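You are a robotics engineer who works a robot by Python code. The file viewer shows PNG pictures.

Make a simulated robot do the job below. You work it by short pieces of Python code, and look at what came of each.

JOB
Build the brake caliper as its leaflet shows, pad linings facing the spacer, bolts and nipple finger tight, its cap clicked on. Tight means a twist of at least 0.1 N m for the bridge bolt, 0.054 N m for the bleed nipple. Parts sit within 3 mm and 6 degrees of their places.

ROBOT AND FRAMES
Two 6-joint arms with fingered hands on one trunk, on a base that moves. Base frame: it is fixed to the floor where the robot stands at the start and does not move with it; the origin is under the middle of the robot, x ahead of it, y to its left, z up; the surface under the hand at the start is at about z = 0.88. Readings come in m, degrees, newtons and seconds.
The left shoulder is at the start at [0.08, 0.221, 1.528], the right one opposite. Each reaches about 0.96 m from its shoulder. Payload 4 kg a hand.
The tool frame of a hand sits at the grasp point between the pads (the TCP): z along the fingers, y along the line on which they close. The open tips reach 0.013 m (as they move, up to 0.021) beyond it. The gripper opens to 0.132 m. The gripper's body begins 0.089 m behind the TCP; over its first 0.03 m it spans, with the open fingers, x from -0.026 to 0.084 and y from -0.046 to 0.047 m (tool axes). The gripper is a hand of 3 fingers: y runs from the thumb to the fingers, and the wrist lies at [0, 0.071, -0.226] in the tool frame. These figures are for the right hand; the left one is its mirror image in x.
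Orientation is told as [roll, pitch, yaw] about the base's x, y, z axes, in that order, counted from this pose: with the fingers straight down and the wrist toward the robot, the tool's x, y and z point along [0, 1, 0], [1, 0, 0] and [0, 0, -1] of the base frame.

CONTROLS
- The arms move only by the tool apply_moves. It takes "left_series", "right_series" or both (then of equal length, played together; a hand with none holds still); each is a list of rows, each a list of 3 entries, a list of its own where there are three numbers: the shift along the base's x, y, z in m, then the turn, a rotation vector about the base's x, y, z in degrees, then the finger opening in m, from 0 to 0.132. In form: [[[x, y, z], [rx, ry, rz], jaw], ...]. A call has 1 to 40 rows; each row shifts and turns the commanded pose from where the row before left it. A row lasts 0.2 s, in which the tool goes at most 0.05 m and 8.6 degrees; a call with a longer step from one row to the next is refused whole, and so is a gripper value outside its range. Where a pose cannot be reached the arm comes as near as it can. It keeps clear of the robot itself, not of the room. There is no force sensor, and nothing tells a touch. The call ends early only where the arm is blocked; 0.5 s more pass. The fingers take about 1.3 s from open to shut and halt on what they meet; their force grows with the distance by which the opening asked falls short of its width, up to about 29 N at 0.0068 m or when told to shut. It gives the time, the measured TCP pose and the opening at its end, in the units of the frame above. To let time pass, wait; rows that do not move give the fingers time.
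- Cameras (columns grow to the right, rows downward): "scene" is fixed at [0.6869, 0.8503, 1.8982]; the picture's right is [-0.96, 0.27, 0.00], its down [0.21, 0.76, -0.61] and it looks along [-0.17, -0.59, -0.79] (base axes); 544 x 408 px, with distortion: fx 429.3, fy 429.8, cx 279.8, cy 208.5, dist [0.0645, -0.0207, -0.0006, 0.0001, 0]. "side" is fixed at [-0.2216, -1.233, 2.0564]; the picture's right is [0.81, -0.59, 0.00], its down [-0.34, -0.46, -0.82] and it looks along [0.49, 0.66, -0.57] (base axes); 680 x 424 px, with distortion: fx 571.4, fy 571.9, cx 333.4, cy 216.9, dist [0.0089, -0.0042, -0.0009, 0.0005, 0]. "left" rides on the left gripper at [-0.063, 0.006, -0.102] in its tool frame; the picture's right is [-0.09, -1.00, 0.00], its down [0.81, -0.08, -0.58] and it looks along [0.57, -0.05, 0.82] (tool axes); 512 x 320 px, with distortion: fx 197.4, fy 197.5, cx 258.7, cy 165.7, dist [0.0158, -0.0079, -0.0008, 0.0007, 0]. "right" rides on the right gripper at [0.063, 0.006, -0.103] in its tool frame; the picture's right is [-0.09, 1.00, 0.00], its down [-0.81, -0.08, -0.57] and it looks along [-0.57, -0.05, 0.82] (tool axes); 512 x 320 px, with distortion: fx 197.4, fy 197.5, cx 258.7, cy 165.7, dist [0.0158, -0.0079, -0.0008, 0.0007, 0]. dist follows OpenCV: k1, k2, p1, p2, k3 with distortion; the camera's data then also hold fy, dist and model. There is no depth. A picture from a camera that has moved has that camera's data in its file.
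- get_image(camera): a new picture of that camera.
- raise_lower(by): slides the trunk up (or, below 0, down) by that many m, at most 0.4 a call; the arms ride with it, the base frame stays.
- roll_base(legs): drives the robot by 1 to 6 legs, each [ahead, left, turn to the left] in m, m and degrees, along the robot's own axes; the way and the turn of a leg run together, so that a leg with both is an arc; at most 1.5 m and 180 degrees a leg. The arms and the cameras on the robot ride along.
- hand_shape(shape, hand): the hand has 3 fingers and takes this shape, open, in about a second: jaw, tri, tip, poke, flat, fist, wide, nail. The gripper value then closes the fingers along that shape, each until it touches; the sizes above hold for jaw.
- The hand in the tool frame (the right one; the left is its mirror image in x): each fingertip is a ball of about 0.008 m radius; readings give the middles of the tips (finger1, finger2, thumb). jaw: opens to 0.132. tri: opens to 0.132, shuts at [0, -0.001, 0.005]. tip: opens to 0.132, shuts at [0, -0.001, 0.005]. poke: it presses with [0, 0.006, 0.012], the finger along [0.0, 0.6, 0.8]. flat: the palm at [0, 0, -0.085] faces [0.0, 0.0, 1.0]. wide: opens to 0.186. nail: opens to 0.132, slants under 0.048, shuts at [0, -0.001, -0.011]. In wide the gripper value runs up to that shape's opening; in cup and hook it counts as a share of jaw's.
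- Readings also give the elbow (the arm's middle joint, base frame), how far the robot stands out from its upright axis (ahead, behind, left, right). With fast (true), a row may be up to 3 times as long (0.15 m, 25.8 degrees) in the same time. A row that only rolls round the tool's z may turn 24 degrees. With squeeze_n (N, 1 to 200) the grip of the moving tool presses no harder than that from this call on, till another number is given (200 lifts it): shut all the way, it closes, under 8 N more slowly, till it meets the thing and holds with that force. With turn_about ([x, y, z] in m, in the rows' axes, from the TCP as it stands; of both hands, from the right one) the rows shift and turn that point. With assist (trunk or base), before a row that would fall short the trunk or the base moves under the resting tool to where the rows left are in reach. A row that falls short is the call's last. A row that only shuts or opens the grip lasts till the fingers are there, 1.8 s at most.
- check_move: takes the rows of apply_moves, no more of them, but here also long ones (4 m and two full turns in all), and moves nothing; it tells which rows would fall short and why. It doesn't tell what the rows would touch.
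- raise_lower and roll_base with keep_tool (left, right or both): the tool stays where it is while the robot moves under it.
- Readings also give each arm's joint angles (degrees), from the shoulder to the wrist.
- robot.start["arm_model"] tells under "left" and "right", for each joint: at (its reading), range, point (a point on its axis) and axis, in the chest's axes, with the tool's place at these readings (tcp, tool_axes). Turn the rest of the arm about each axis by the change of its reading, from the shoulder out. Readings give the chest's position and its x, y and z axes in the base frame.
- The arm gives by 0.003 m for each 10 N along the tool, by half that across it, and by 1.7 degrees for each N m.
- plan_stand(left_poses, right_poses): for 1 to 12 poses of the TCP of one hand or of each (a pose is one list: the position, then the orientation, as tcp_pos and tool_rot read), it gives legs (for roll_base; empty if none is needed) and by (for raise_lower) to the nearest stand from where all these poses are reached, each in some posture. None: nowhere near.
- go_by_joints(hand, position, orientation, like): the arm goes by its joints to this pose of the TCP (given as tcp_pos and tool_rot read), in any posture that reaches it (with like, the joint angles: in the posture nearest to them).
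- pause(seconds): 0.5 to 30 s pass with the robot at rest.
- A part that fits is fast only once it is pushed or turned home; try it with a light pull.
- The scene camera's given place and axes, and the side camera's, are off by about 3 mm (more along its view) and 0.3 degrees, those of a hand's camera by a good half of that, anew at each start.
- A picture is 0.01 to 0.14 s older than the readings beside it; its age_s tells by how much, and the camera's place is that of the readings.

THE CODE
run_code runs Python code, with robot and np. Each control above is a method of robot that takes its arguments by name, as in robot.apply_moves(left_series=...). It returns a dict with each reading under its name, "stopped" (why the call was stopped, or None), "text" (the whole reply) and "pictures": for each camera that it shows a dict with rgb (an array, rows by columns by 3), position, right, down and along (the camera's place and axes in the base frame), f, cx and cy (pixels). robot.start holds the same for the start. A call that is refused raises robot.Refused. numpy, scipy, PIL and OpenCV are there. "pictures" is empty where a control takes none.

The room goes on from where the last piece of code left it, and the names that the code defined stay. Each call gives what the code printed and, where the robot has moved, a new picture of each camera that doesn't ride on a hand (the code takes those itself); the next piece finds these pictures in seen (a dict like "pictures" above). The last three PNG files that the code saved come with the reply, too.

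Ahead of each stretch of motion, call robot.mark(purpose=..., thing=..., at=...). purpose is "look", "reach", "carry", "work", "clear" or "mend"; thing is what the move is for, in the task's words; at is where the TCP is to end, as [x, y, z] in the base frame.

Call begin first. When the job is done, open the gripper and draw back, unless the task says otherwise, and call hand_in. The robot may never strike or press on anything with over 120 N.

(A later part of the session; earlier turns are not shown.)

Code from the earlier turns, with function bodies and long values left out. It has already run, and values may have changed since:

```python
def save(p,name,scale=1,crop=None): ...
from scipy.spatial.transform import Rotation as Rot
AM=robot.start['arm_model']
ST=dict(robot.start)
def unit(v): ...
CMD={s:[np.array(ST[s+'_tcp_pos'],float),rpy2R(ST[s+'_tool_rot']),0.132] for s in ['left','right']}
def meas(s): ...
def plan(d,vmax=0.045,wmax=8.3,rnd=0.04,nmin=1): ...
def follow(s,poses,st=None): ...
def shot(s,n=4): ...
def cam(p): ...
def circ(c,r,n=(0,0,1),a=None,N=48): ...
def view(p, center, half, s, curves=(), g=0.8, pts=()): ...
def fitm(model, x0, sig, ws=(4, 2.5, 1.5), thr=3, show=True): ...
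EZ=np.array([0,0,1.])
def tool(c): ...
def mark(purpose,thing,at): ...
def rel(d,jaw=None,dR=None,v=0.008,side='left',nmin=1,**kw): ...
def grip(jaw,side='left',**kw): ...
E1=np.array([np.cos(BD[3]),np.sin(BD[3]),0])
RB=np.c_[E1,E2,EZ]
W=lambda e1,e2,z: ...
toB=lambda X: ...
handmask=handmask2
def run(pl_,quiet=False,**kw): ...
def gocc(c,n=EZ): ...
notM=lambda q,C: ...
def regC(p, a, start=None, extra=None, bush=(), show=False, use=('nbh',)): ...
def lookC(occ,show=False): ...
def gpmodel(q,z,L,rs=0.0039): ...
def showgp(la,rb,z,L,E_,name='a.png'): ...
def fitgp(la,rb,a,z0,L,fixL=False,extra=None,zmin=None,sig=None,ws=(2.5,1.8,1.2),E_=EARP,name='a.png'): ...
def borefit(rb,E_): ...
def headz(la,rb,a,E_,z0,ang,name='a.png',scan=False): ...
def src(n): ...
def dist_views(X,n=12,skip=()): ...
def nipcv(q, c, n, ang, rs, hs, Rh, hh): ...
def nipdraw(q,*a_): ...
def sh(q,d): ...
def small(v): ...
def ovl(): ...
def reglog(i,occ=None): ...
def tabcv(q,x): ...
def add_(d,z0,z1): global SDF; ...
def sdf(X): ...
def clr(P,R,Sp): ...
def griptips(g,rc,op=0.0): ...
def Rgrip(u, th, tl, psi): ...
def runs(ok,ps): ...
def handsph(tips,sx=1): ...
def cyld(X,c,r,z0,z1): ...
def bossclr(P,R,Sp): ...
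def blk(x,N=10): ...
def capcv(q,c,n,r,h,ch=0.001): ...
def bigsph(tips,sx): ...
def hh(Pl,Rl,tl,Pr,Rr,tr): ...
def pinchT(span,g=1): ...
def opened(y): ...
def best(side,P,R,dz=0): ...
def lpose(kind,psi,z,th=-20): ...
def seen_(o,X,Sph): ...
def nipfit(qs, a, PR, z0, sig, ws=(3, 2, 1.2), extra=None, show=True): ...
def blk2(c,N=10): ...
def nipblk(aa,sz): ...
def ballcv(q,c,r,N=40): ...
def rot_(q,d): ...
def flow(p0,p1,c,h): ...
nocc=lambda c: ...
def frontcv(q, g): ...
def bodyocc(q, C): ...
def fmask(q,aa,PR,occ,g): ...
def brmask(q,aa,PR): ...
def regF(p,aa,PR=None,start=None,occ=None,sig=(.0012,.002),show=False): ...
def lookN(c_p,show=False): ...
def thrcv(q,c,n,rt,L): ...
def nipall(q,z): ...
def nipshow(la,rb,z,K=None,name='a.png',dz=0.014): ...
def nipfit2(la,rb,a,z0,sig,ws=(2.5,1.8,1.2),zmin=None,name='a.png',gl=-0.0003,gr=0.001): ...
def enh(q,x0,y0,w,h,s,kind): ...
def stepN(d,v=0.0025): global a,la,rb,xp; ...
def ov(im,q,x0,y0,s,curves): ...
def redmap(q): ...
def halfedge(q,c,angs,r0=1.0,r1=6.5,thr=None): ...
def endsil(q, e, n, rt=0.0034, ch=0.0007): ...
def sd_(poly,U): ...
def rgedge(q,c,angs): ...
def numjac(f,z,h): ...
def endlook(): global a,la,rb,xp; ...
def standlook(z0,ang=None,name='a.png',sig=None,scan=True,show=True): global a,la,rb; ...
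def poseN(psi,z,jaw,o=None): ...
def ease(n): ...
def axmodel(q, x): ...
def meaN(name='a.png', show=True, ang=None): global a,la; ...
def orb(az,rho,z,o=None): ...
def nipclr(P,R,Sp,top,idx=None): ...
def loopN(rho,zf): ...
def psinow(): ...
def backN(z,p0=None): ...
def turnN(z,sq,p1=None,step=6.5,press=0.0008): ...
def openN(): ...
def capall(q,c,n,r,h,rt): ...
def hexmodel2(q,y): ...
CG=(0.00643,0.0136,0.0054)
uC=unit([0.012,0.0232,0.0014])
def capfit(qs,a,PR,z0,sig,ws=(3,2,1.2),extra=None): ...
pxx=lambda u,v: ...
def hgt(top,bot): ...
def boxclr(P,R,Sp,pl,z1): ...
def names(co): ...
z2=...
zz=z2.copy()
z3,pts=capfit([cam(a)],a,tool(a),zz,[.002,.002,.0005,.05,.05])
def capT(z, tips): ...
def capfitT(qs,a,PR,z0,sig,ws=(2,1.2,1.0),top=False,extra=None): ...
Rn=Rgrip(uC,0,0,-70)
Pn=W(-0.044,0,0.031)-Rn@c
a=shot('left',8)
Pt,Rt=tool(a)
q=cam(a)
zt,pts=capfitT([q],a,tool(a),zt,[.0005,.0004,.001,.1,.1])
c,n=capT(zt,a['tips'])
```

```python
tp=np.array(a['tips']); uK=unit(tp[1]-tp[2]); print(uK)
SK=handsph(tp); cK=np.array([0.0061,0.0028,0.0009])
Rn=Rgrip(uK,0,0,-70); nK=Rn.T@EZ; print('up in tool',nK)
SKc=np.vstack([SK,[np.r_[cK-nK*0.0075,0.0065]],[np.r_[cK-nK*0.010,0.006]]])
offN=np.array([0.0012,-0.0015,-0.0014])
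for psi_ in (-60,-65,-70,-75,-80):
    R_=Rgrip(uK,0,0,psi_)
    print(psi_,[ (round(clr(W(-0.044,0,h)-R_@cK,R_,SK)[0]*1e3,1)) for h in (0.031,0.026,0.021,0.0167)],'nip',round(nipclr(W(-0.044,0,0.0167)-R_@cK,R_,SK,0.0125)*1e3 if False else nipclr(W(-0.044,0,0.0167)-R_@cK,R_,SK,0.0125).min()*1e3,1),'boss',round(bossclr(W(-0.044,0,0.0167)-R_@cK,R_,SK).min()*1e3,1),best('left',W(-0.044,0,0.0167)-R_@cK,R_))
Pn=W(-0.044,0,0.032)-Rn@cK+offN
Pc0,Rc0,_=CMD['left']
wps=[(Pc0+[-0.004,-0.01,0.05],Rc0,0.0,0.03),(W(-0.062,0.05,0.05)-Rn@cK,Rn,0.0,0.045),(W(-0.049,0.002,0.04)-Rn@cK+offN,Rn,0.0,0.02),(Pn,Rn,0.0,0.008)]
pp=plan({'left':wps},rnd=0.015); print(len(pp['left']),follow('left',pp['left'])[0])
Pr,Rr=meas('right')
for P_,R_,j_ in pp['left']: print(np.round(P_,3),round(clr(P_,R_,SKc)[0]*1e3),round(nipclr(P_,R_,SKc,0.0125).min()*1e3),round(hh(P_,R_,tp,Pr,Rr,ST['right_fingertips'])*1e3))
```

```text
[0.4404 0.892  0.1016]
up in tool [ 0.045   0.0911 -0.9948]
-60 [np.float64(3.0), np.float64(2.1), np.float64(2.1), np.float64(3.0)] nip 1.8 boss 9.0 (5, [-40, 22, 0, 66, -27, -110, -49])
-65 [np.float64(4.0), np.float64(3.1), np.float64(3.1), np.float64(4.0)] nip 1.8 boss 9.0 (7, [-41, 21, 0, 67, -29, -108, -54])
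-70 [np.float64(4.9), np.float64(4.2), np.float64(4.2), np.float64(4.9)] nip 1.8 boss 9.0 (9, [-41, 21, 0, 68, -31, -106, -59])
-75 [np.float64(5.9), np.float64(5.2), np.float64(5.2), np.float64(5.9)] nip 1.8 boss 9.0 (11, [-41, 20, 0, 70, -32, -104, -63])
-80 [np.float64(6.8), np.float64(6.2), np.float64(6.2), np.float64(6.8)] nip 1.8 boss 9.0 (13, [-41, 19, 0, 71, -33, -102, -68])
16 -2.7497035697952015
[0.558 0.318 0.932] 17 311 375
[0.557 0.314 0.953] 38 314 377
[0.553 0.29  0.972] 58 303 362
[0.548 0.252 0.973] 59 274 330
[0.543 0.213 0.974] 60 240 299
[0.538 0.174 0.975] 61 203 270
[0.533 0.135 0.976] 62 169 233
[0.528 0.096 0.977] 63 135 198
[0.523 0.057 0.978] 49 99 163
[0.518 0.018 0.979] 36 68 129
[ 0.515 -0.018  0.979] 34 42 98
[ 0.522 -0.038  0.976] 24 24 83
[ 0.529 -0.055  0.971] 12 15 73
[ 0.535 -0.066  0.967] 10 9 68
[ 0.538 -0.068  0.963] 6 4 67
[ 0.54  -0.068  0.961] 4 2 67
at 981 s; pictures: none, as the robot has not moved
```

```python
w,Q=follow('left',pp['left']); print(np.round(Q)); print(AM['left']['range'])
Rn=Rgrip(uK,0,0,-77); Pn=W(-0.044,0,0.032)-Rn@cK+offN
def Rb(t): return Rot.from_rotvec(Rot.from_matrix(Rn@Rc0.T).as_rotvec()*t).as_matrix()@Rc0
wps=[(Pc0+[-0.002,-0.012,0.028],Rb(0.3),0.0,0.025),(np.array([0.55,0.2,0.962]),Rb(0.85),0.0,0.045),(W(-0.058,0.05,0.042)-Rn@cK,Rn,0.0,0.045),(W(-0.048,0.004,0.038)-Rn@cK+offN,Rn,0.0,0.02),(Pn,Rn,0.0,0.008)]
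pp=plan({'left':wps},rnd=0.015); w,Q=follow('left',pp['left']); print(len(pp['left']),w)
for (P_,R_,j_),q_ in zip(pp['left'],Q): print(np.round(P_,3),round(clr(P_,R_,SKc)[0]*1e3),round(nipclr(P_,R_,SKc,0.0125).min()*1e3),round(hh(P_,R_,tp,Pr,Rr,ST['right_fingertips'])*1e3),q_.round(),round(((P_+SKc[:,:3]@R_.T)[:,2]-SKc[:,3]).min(),3))
```

```text
[[   7.   13.    0.   76.  -31. -111.  -55.]
 [   6.   12.    0.   81.  -31. -115.  -57.]
 [   3.   11.    0.   86.  -32. -118.  -59.]
 [  -2.    9.    0.   88.  -32. -118.  -60.]
 [  -7.    8.    0.   90.  -32. -118.  -61.]
 [ -13.    7.    0.   91.  -32. -117.  -62.]
 [ -19.    7.    0.   92.  -32. -117.  -63.]
 [ -24.    8.    0.   91.  -33. -116.  -63.]
 [ -29.    9.    0.   90.  -33. -115.  -64.]
 [ -34.   10.    0.   88.  -33. -114.  -65.]
 [ -38.   12.    0.   86.  -33. -113.  -65.]
 [ -40.   15.    0.   81.  -32. -112.  -64.]
 [ -41.   18.    0.   77.  -32. -111.  -62.]
 [ -41.   20.    0.   73.  -31. -110.  -61.]
 [ -41.   20.    0.   71.  -31. -109.  -60.]
 [ -41.   21.    0.   71.  -31. -108.  -60.]]
[[-107.0, 107.0], [-66.0, 124.0], [0.0, 0.0], [2.0, 147.0], [-164.0, 164.0], [-115.0, 115.0], [-172.0, 172.0]]
17 5.94979389206884
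[0.559 0.318 0.926] 11 312 375 [   7.   13.    0.   75.  -31. -109.  -57.] 0.909
[0.558 0.314 0.935] 21 315 377 [   6.   11.    0.   79.  -33. -108.  -63.] 0.919
[0.557 0.306 0.946] 32 319 378 [   5.   10.    0.   83.  -35. -106.  -70.] 0.93
[0.556 0.286 0.952] 38 305 367 [   2.    8.    0.   87.  -35. -104.  -75.] 0.936
[0.554 0.26  0.955] 41 281 351 [  -1.    6.    0.   89.  -35. -102.  -79.] 0.939
[0.552 0.235 0.958] 44 258 327 [  -5.    5.    0.   91.  -36. -100.  -83.] 0.942
[0.55  0.208 0.961] 47 232 303 [ -9.   4.   0.  93. -35. -98. -87.] 0.945
[0.545 0.168 0.963] 49 194 264 [-14.   4.   0.  94. -35. -99. -86.] 0.947
[0.539 0.124 0.965] 51 154 223 [ -20.    4.    0.   93.  -35. -102.  -82.] 0.949
[0.532 0.081 0.967] 53 114 183 [ -26.    6.    0.   92.  -35. -104.  -79.] 0.951
[0.526 0.037 0.969] 34 75 144 [ -32.    8.    0.   90.  -35. -106.  -76.] 0.953
[ 0.52  -0.006  0.971] 32 45 107 [ -37.   11.    0.   86.  -34. -107.  -72.] 0.955
[ 0.523 -0.032  0.97 ] 25 24 86 [ -39.   13.    0.   83.  -34. -107.  -70.] 0.954
[ 0.53  -0.05   0.968] 12 12 75 [ -40.   16.    0.   78.  -33. -107.  -68.] 0.952
[ 0.535 -0.062  0.966] 9 8 69 [ -41.   18.    0.   75.  -33. -106.  -67.] 0.95
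[ 0.539 -0.066  0.963] 6 4 67 [ -41.   19.    0.   73.  -33. -105.  -67.] 0.946
[ 0.54  -0.067  0.961] 4 2 67 [ -41.   20.    0.   72.  -33. -105.  -66.] 0.944
at 981 s; pictures: none, as the robot has not moved
```

```python
mark('carry','cap',W(-0.044,0,0.0175)-Rn@cK+offN)
r=run(pp)
cp=W(-0.044,0,0.032)
a,la,rb=lookN(cp,show=True); Pt,Rt=tool(la); print(a['tips'],'CMD-vis',(CMD['left'][0]-Pt)*1e3)
cc=Pt+Rt@cK; print('cap top body',toB(cc)*1e3)
stem=[circ(W(-0.044,0,0.0125),0.0032,EZ,N=24),circ(W(-0.044,0,0.0031),0.0063,EZ,N=24)]
def capdraw(cc,nn): return [np.vstack([circ(cc,CG[0],nn,N=32),circ(cc-nn*CG[1],CG[0],nn,N=32)])]
cv_=capdraw(cc,Rt@nK)+stem
ctr=W(-0.044,0,0.016)
save(np.vstack([np.hstack([view(la,ctr,45,9,g=0.55),view(la,ctr,45,9,curves=cv_,g=0.55)]),np.hstack([view(rb,ctr,45,9,g=0.55),view(rb,ctr,45,9,curves=cv_,g=0.55)])]),'c.png')
```

```text
left pos [ 0.5403 -0.0659  0.9623] rot [2.4, -5.2, -103.2] err mm [0.  1.4 1.7] deg [0.1 0.2 0.2] open 0.0052 q [-41.4, 19.3, 0.0, 73.3, -32.6, -106.0, -66.3] t 985.2
n 87 median px 0.18 sd [0.0008 0.0005 0.0004 0.0029 0.0045 0.0026]
n 85 median px 0.11 sd [0.0006 0.0005 0.0004 0.0018 0.0027 0.0018]
[[-0.0119, 0.004, 0.0027], [0.0117, 0.0117, 0.0049], [0.0001, -0.0119, 0.0043]] CMD-vis [ 2.0699 -1.116  -2.7542]
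cap top body [-44.9117  -0.2456  33.3183]
at 985 s; pictures: scene, side, c.png
```

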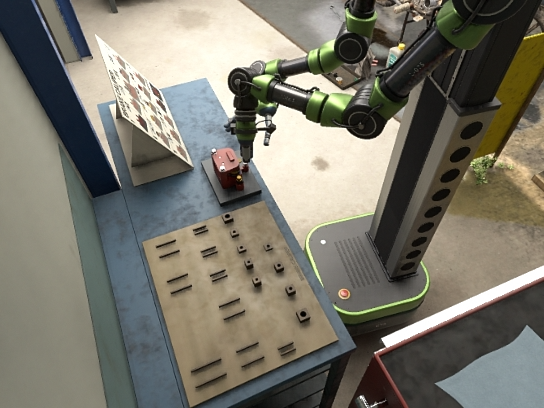

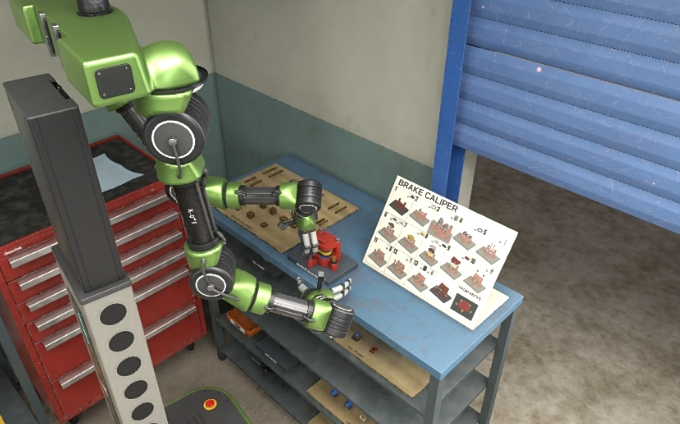

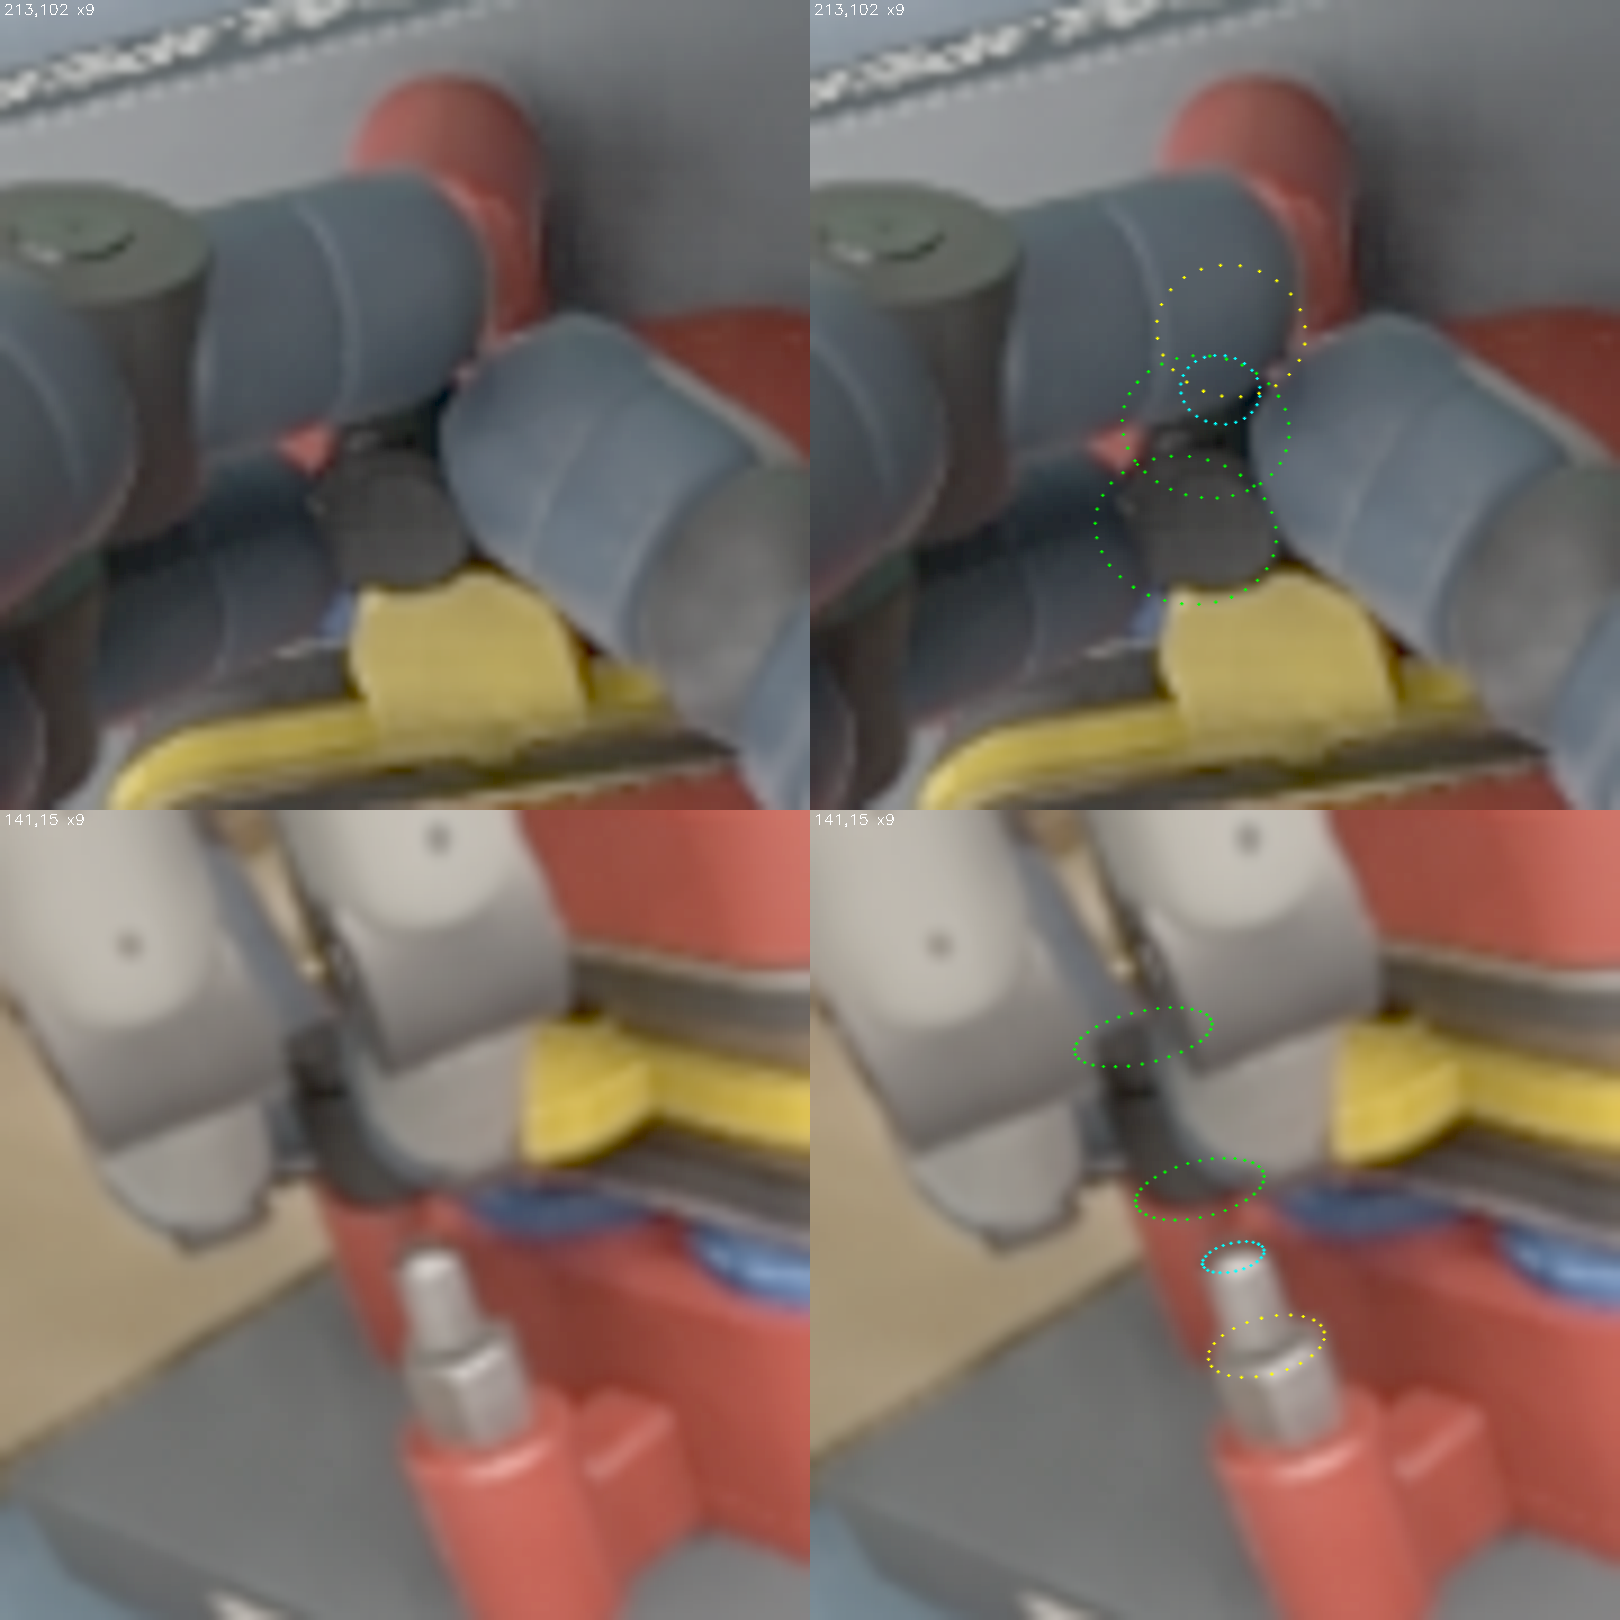

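```python
zt=np.array([0,0.0008,0.0039,0.02,0.05])
zt,pts=capfitT([la,rb],a,tool(la),zt,[.0006,.0005,.001,.08,.06],ws=(2.5,1.5,1.0))
c,n=capT(zt,a['tips']); cc=Pt+Rt@c; nn=Rt@n
print(zt,c*1e3,'axis body',np.degrees(RB.T@nn),'top',toB(cc)*1e3,'bottom',toB(cc-nn*CG[1])*1e3)
ctr=W(-0.044,0,0.022)
cv_=capdraw(cc,nn)+stem
save(np.vstack([np.hstack([view(la,cc,25,16,g=0.4),view(la,cc,25,16,curves=[pts[0],circ(cc,CG[2],nn,N=32)],g=0.4)]),np.hstack([view(rb,ctr,25,16,g=0.45),view(rb,ctr,25,16,curves=[pts[1]]+cv_,g=0.45)])]),'c.png')
```

```text
n 30 median px 0.16 sd [0.0005 0.0005 0.0003 0.1115 0.0609]
[ 0.0002  0.0011  0.0034 -0.0022  0.1409] [6.1367 1.485  1.2109] axis body [-3.3228 -1.8261 57.1702] top [-44.3922   0.9278  32.8935] bottom [-43.6035   1.3613  19.3233]
at 985 s; pictures: c.png
```

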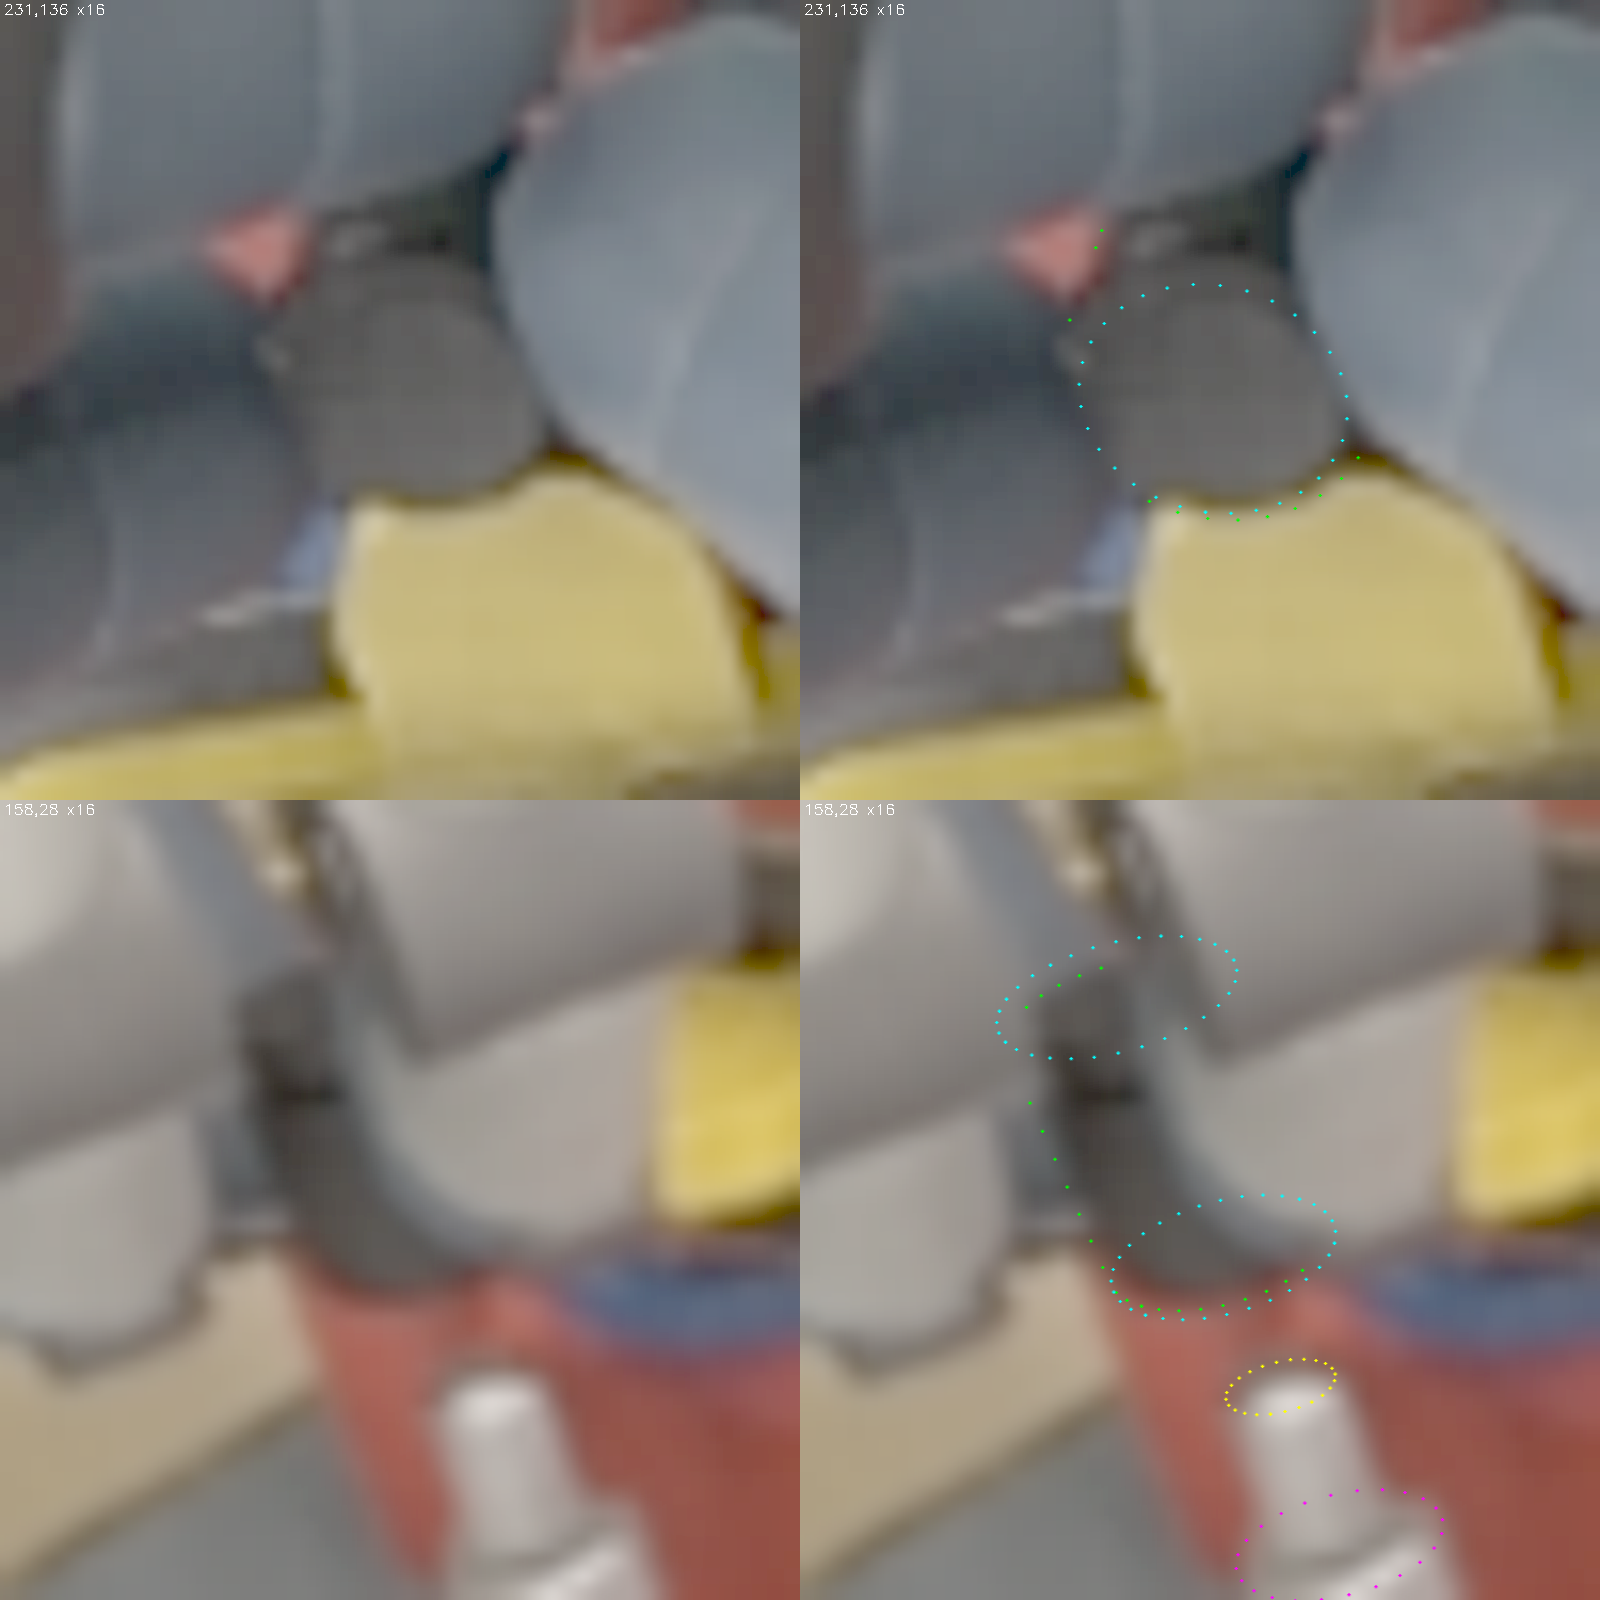

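```python
zt,pts=capfitT([la,rb],a,tool(la),np.array([0,0.001,0.0035,0.02,0.07]),[.0006,.0005,.001,.03,.03],ws=(1.5,1.0))
c,n=capT(zt,a['tips']); cc=Pt+Rt@c; nn=Rt@n; bt=cc-nn*CG[1]
print(zt,c*1e3,'axis body',np.degrees(RB.T@nn),'top',toB(cc)*1e3,'bottom',toB(bt)*1e3)
d=W(-0.044,0,0.0142)-bt; print(d*1e3)
r=rel(d,v=0.004)
def capl(z0,show=True,sig=[.0006,.0005,.001,.03,.03],h=0.018):
    global a,la,rb,Pt,Rt,zt,c,n,cc,nn,bt
    a,la,rb=lookN(W(-0.044,0,h+0.01)); Pt,Rt=tool(la); print(a['tips'],'CMD-vis',((CMD['left'][0]-Pt)*1e3).round(1))
    zt,pts=capfitT([la,rb],a,tool(la),z0,sig,ws=(2,1.5,1.0))
    c,n=capT(zt,a['tips']); cc=Pt+Rt@c; nn=Rt@n; bt=cc-nn*CG[1]
    print(zt,(c*1e3).round(1),'axis body',np.degrees(RB.T@nn)[:2].round(1),'top',(toB(cc)*1e3).round(1),'bottom',(toB(bt)*1e3).round(1))
    ctr=W(-0.044,0,h); cv_=capdraw(cc,nn)+stem
    save(np.vstack([np.hstack([view(la,cc,30,13,g=0.4),view(la,cc,30,13,curves=[pts[0],circ(cc,CG[2],nn,N=32)],g=0.4)]),np.hstack([view(rb,ctr,30,13,g=0.45),view(rb,ctr,30,13,curves=[pts[1]]+cv_,g=0.45)])]),'c.png')
capl(zt)
```

```text
n 31 median px 0.19 sd [0.0005 0.0004 0.0002 0.0567 0.0615]
[0.0003 0.0012 0.0034 0.0181 0.1338] [6.2837 1.5145 1.2176] axis body [-2.1038 -1.8747 57.2264] top [-44.2663   0.8461  32.8954] bottom [-43.767    1.2911  19.3119]
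[-0.0422 -1.3113 -5.1119]
left pos [ 0.5404 -0.0683  0.9581] rot [2.4, -5.2, -103.2] err mm [0.2 0.3 2.6] deg [0.1 0.2 0.2] open 0.0052 q [-41.5, 19.5, 0.0, 72.0, -32.5, -105.2, -65.7] t 986.0
[[-0.0119, 0.004, 0.0027], [0.0117, 0.0117, 0.0049], [0.0001, -0.0119, 0.0043]] CMD-vis [ 1.8 -1.3 -2.5]
n 28 median px 0.11 sd [0.0004 0.0003 0.0002 0.0644 0.0447]
[0.0006 0.0013 0.0036 0.0039 0.129 ] [6.5 1.6 1. ] axis body [-2.8 -1.4] top [-44.1  -0.4  27.8] bottom [-43.4  -0.1  14.2]
at 986 s; pictures: scene, side, c.png
```

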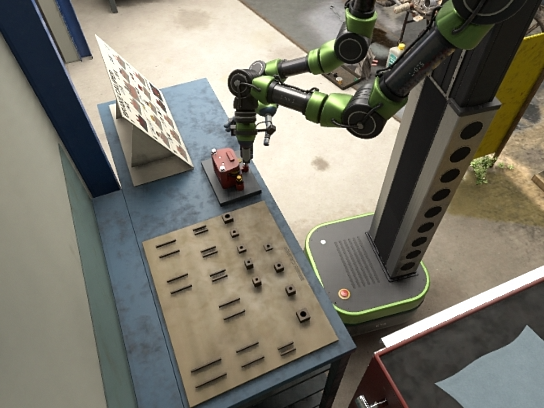

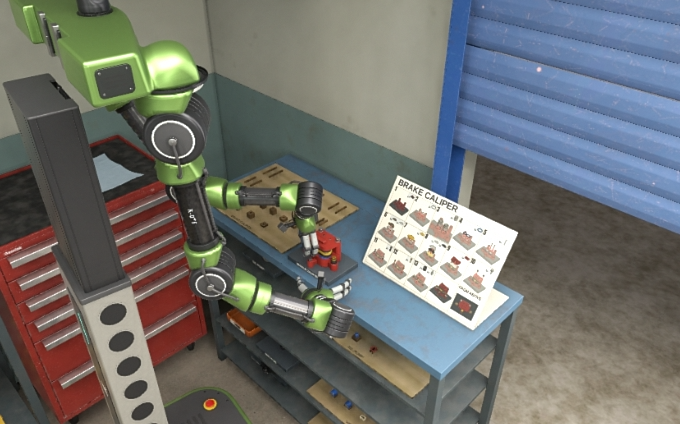

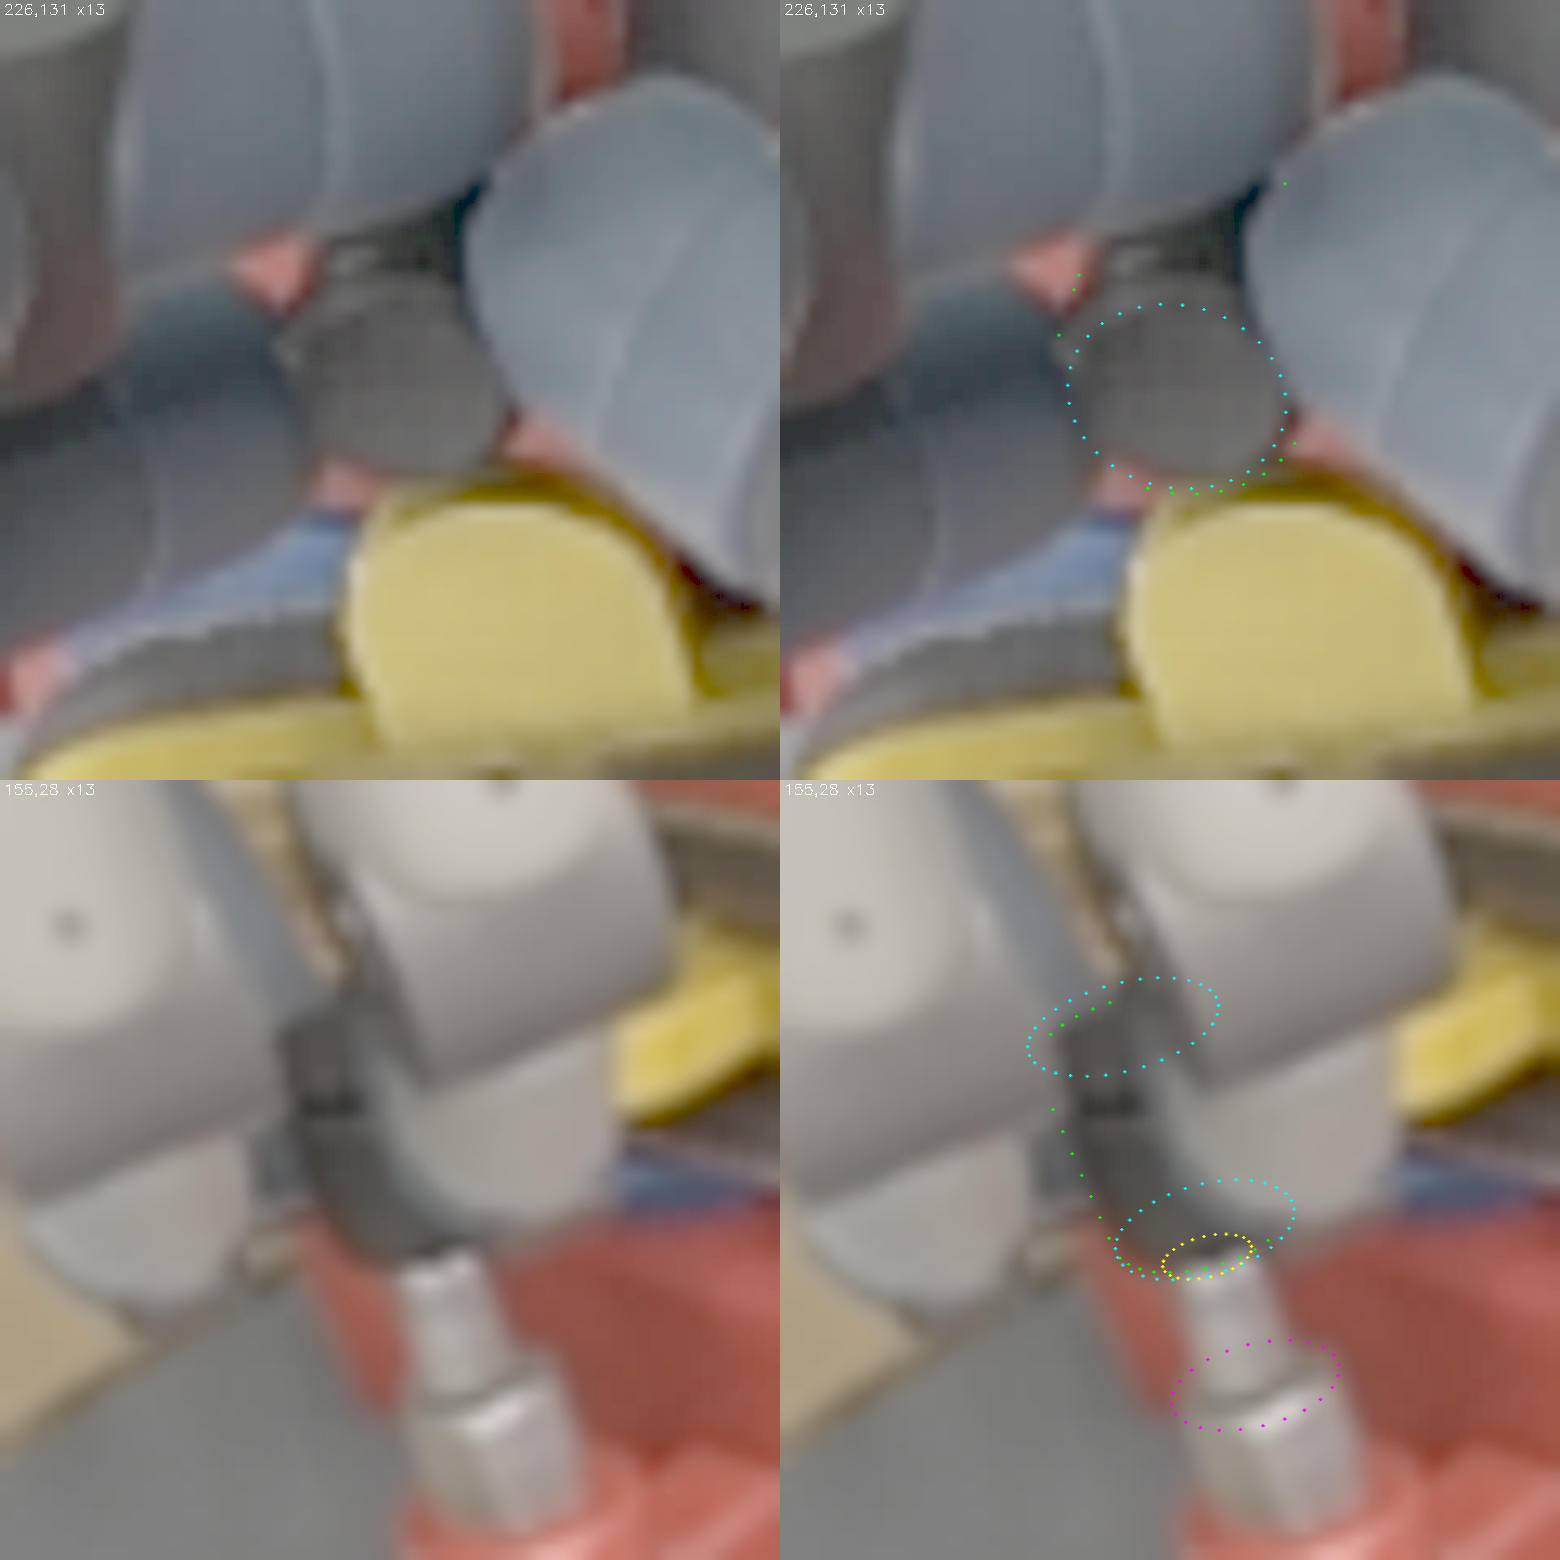

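```python
r=rel(np.array([0,0,-0.006])-E1*0.0002,v=0.003)
capl(zt,h=0.014,sig=[.0008,.0006,.002,.05,.05])
```

```text
left pos [ 0.5401 -0.068   0.9509] rot [2.4, -5.2, -103.2] err mm [0.1 0.7 1.4] deg [0.1 0.2 0.2] open 0.0053 q [-41.5, 19.8, 0.0, 70.7, -32.3, -104.3, -65.1] t 986.9
[[-0.0119, 0.004, 0.0027], [0.0117, 0.0117, 0.0049], [0.0001, -0.0119, 0.0043]] CMD-vis [ 1.  -1.2 -1.9]
n 30 median px 0.12 sd [0.0005 0.0003 0.0003 0.1098 0.0552]
[0.0004 0.0013 0.0039 0.0474 0.1284] [6.4 1.7 0.8] axis body [-0.5 -2.2] top [-43.6  -0.7  21.4] bottom [-43.4  -0.2   7.8]
at 987 s; pictures: scene, side, c.png
```

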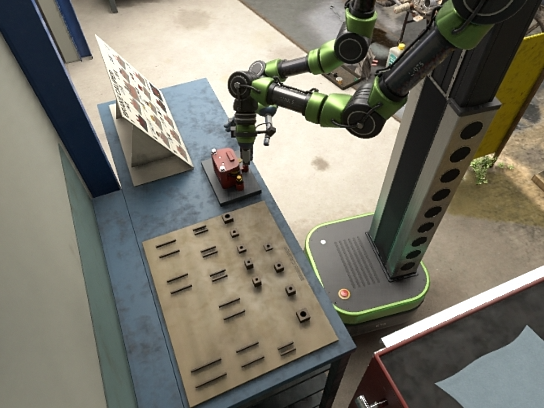

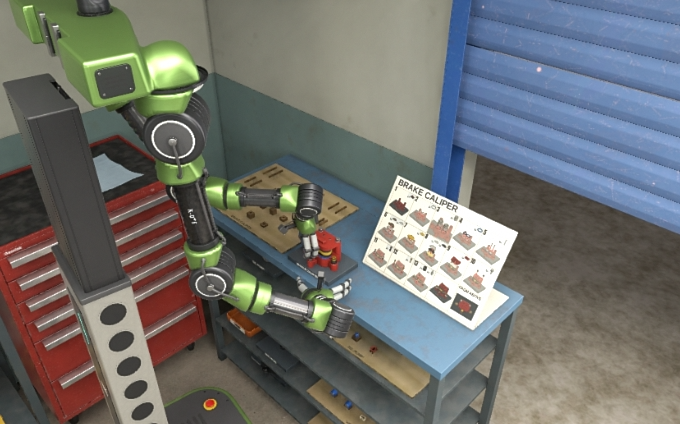

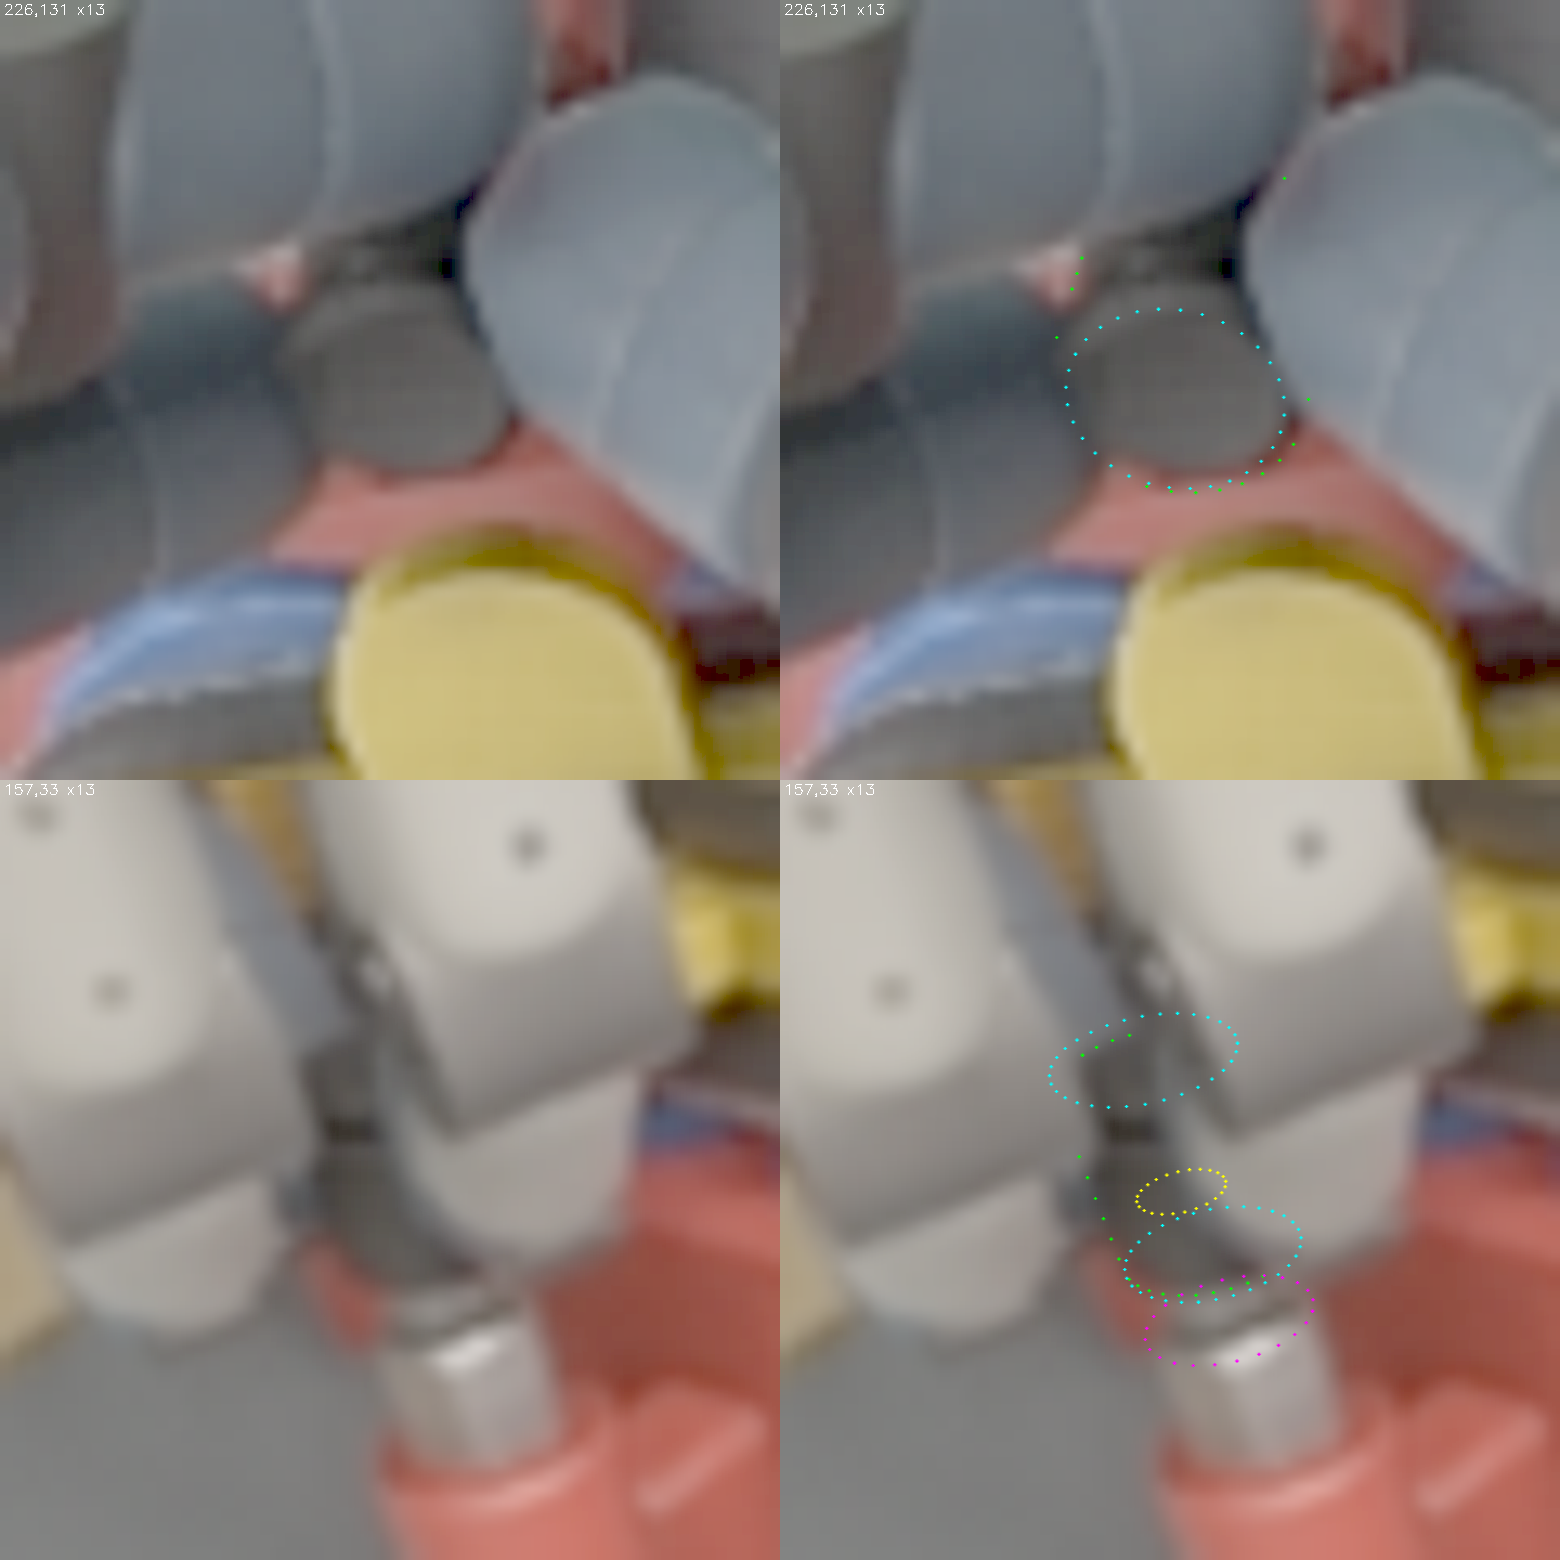

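```python
mark('work','cap',CMD['left'][0]+[0,0,-0.006])
r=rel(np.array([0,0,-0.006]),v=0.003)
capl(zt,h=0.010,sig=[.0008,.0006,.002,.05,.05])
```

```text
left pos [ 0.5403 -0.0674  0.9464] rot [2.5, -5.2, -103.2] err mm [0.3 1.3 2.9] deg [0.  0.1 0.2] open 0.0056 q [-41.5, 19.8, 0.0, 69.8, -32.2, -103.5, -64.5] t 987.6
[[-0.0119, 0.004, 0.0027], [0.0117, 0.0117, 0.0049], [0.0006, -0.0102, 0.0041]] CMD-vis [ 1.3 -0.9 -3.2]
n 26 median px 0.18 sd [0.0004 0.0006 0.0004 0.0961 0.0832]
[0.     0.0004 0.0051 0.0179 0.149 ] [ 6.3  1.9 -0.6] axis body [-2.6 -2.7] top [-44.2  -0.9  18. ] bottom [-43.6  -0.3   4.4]
at 988 s; pictures: scene, side, c.png
```

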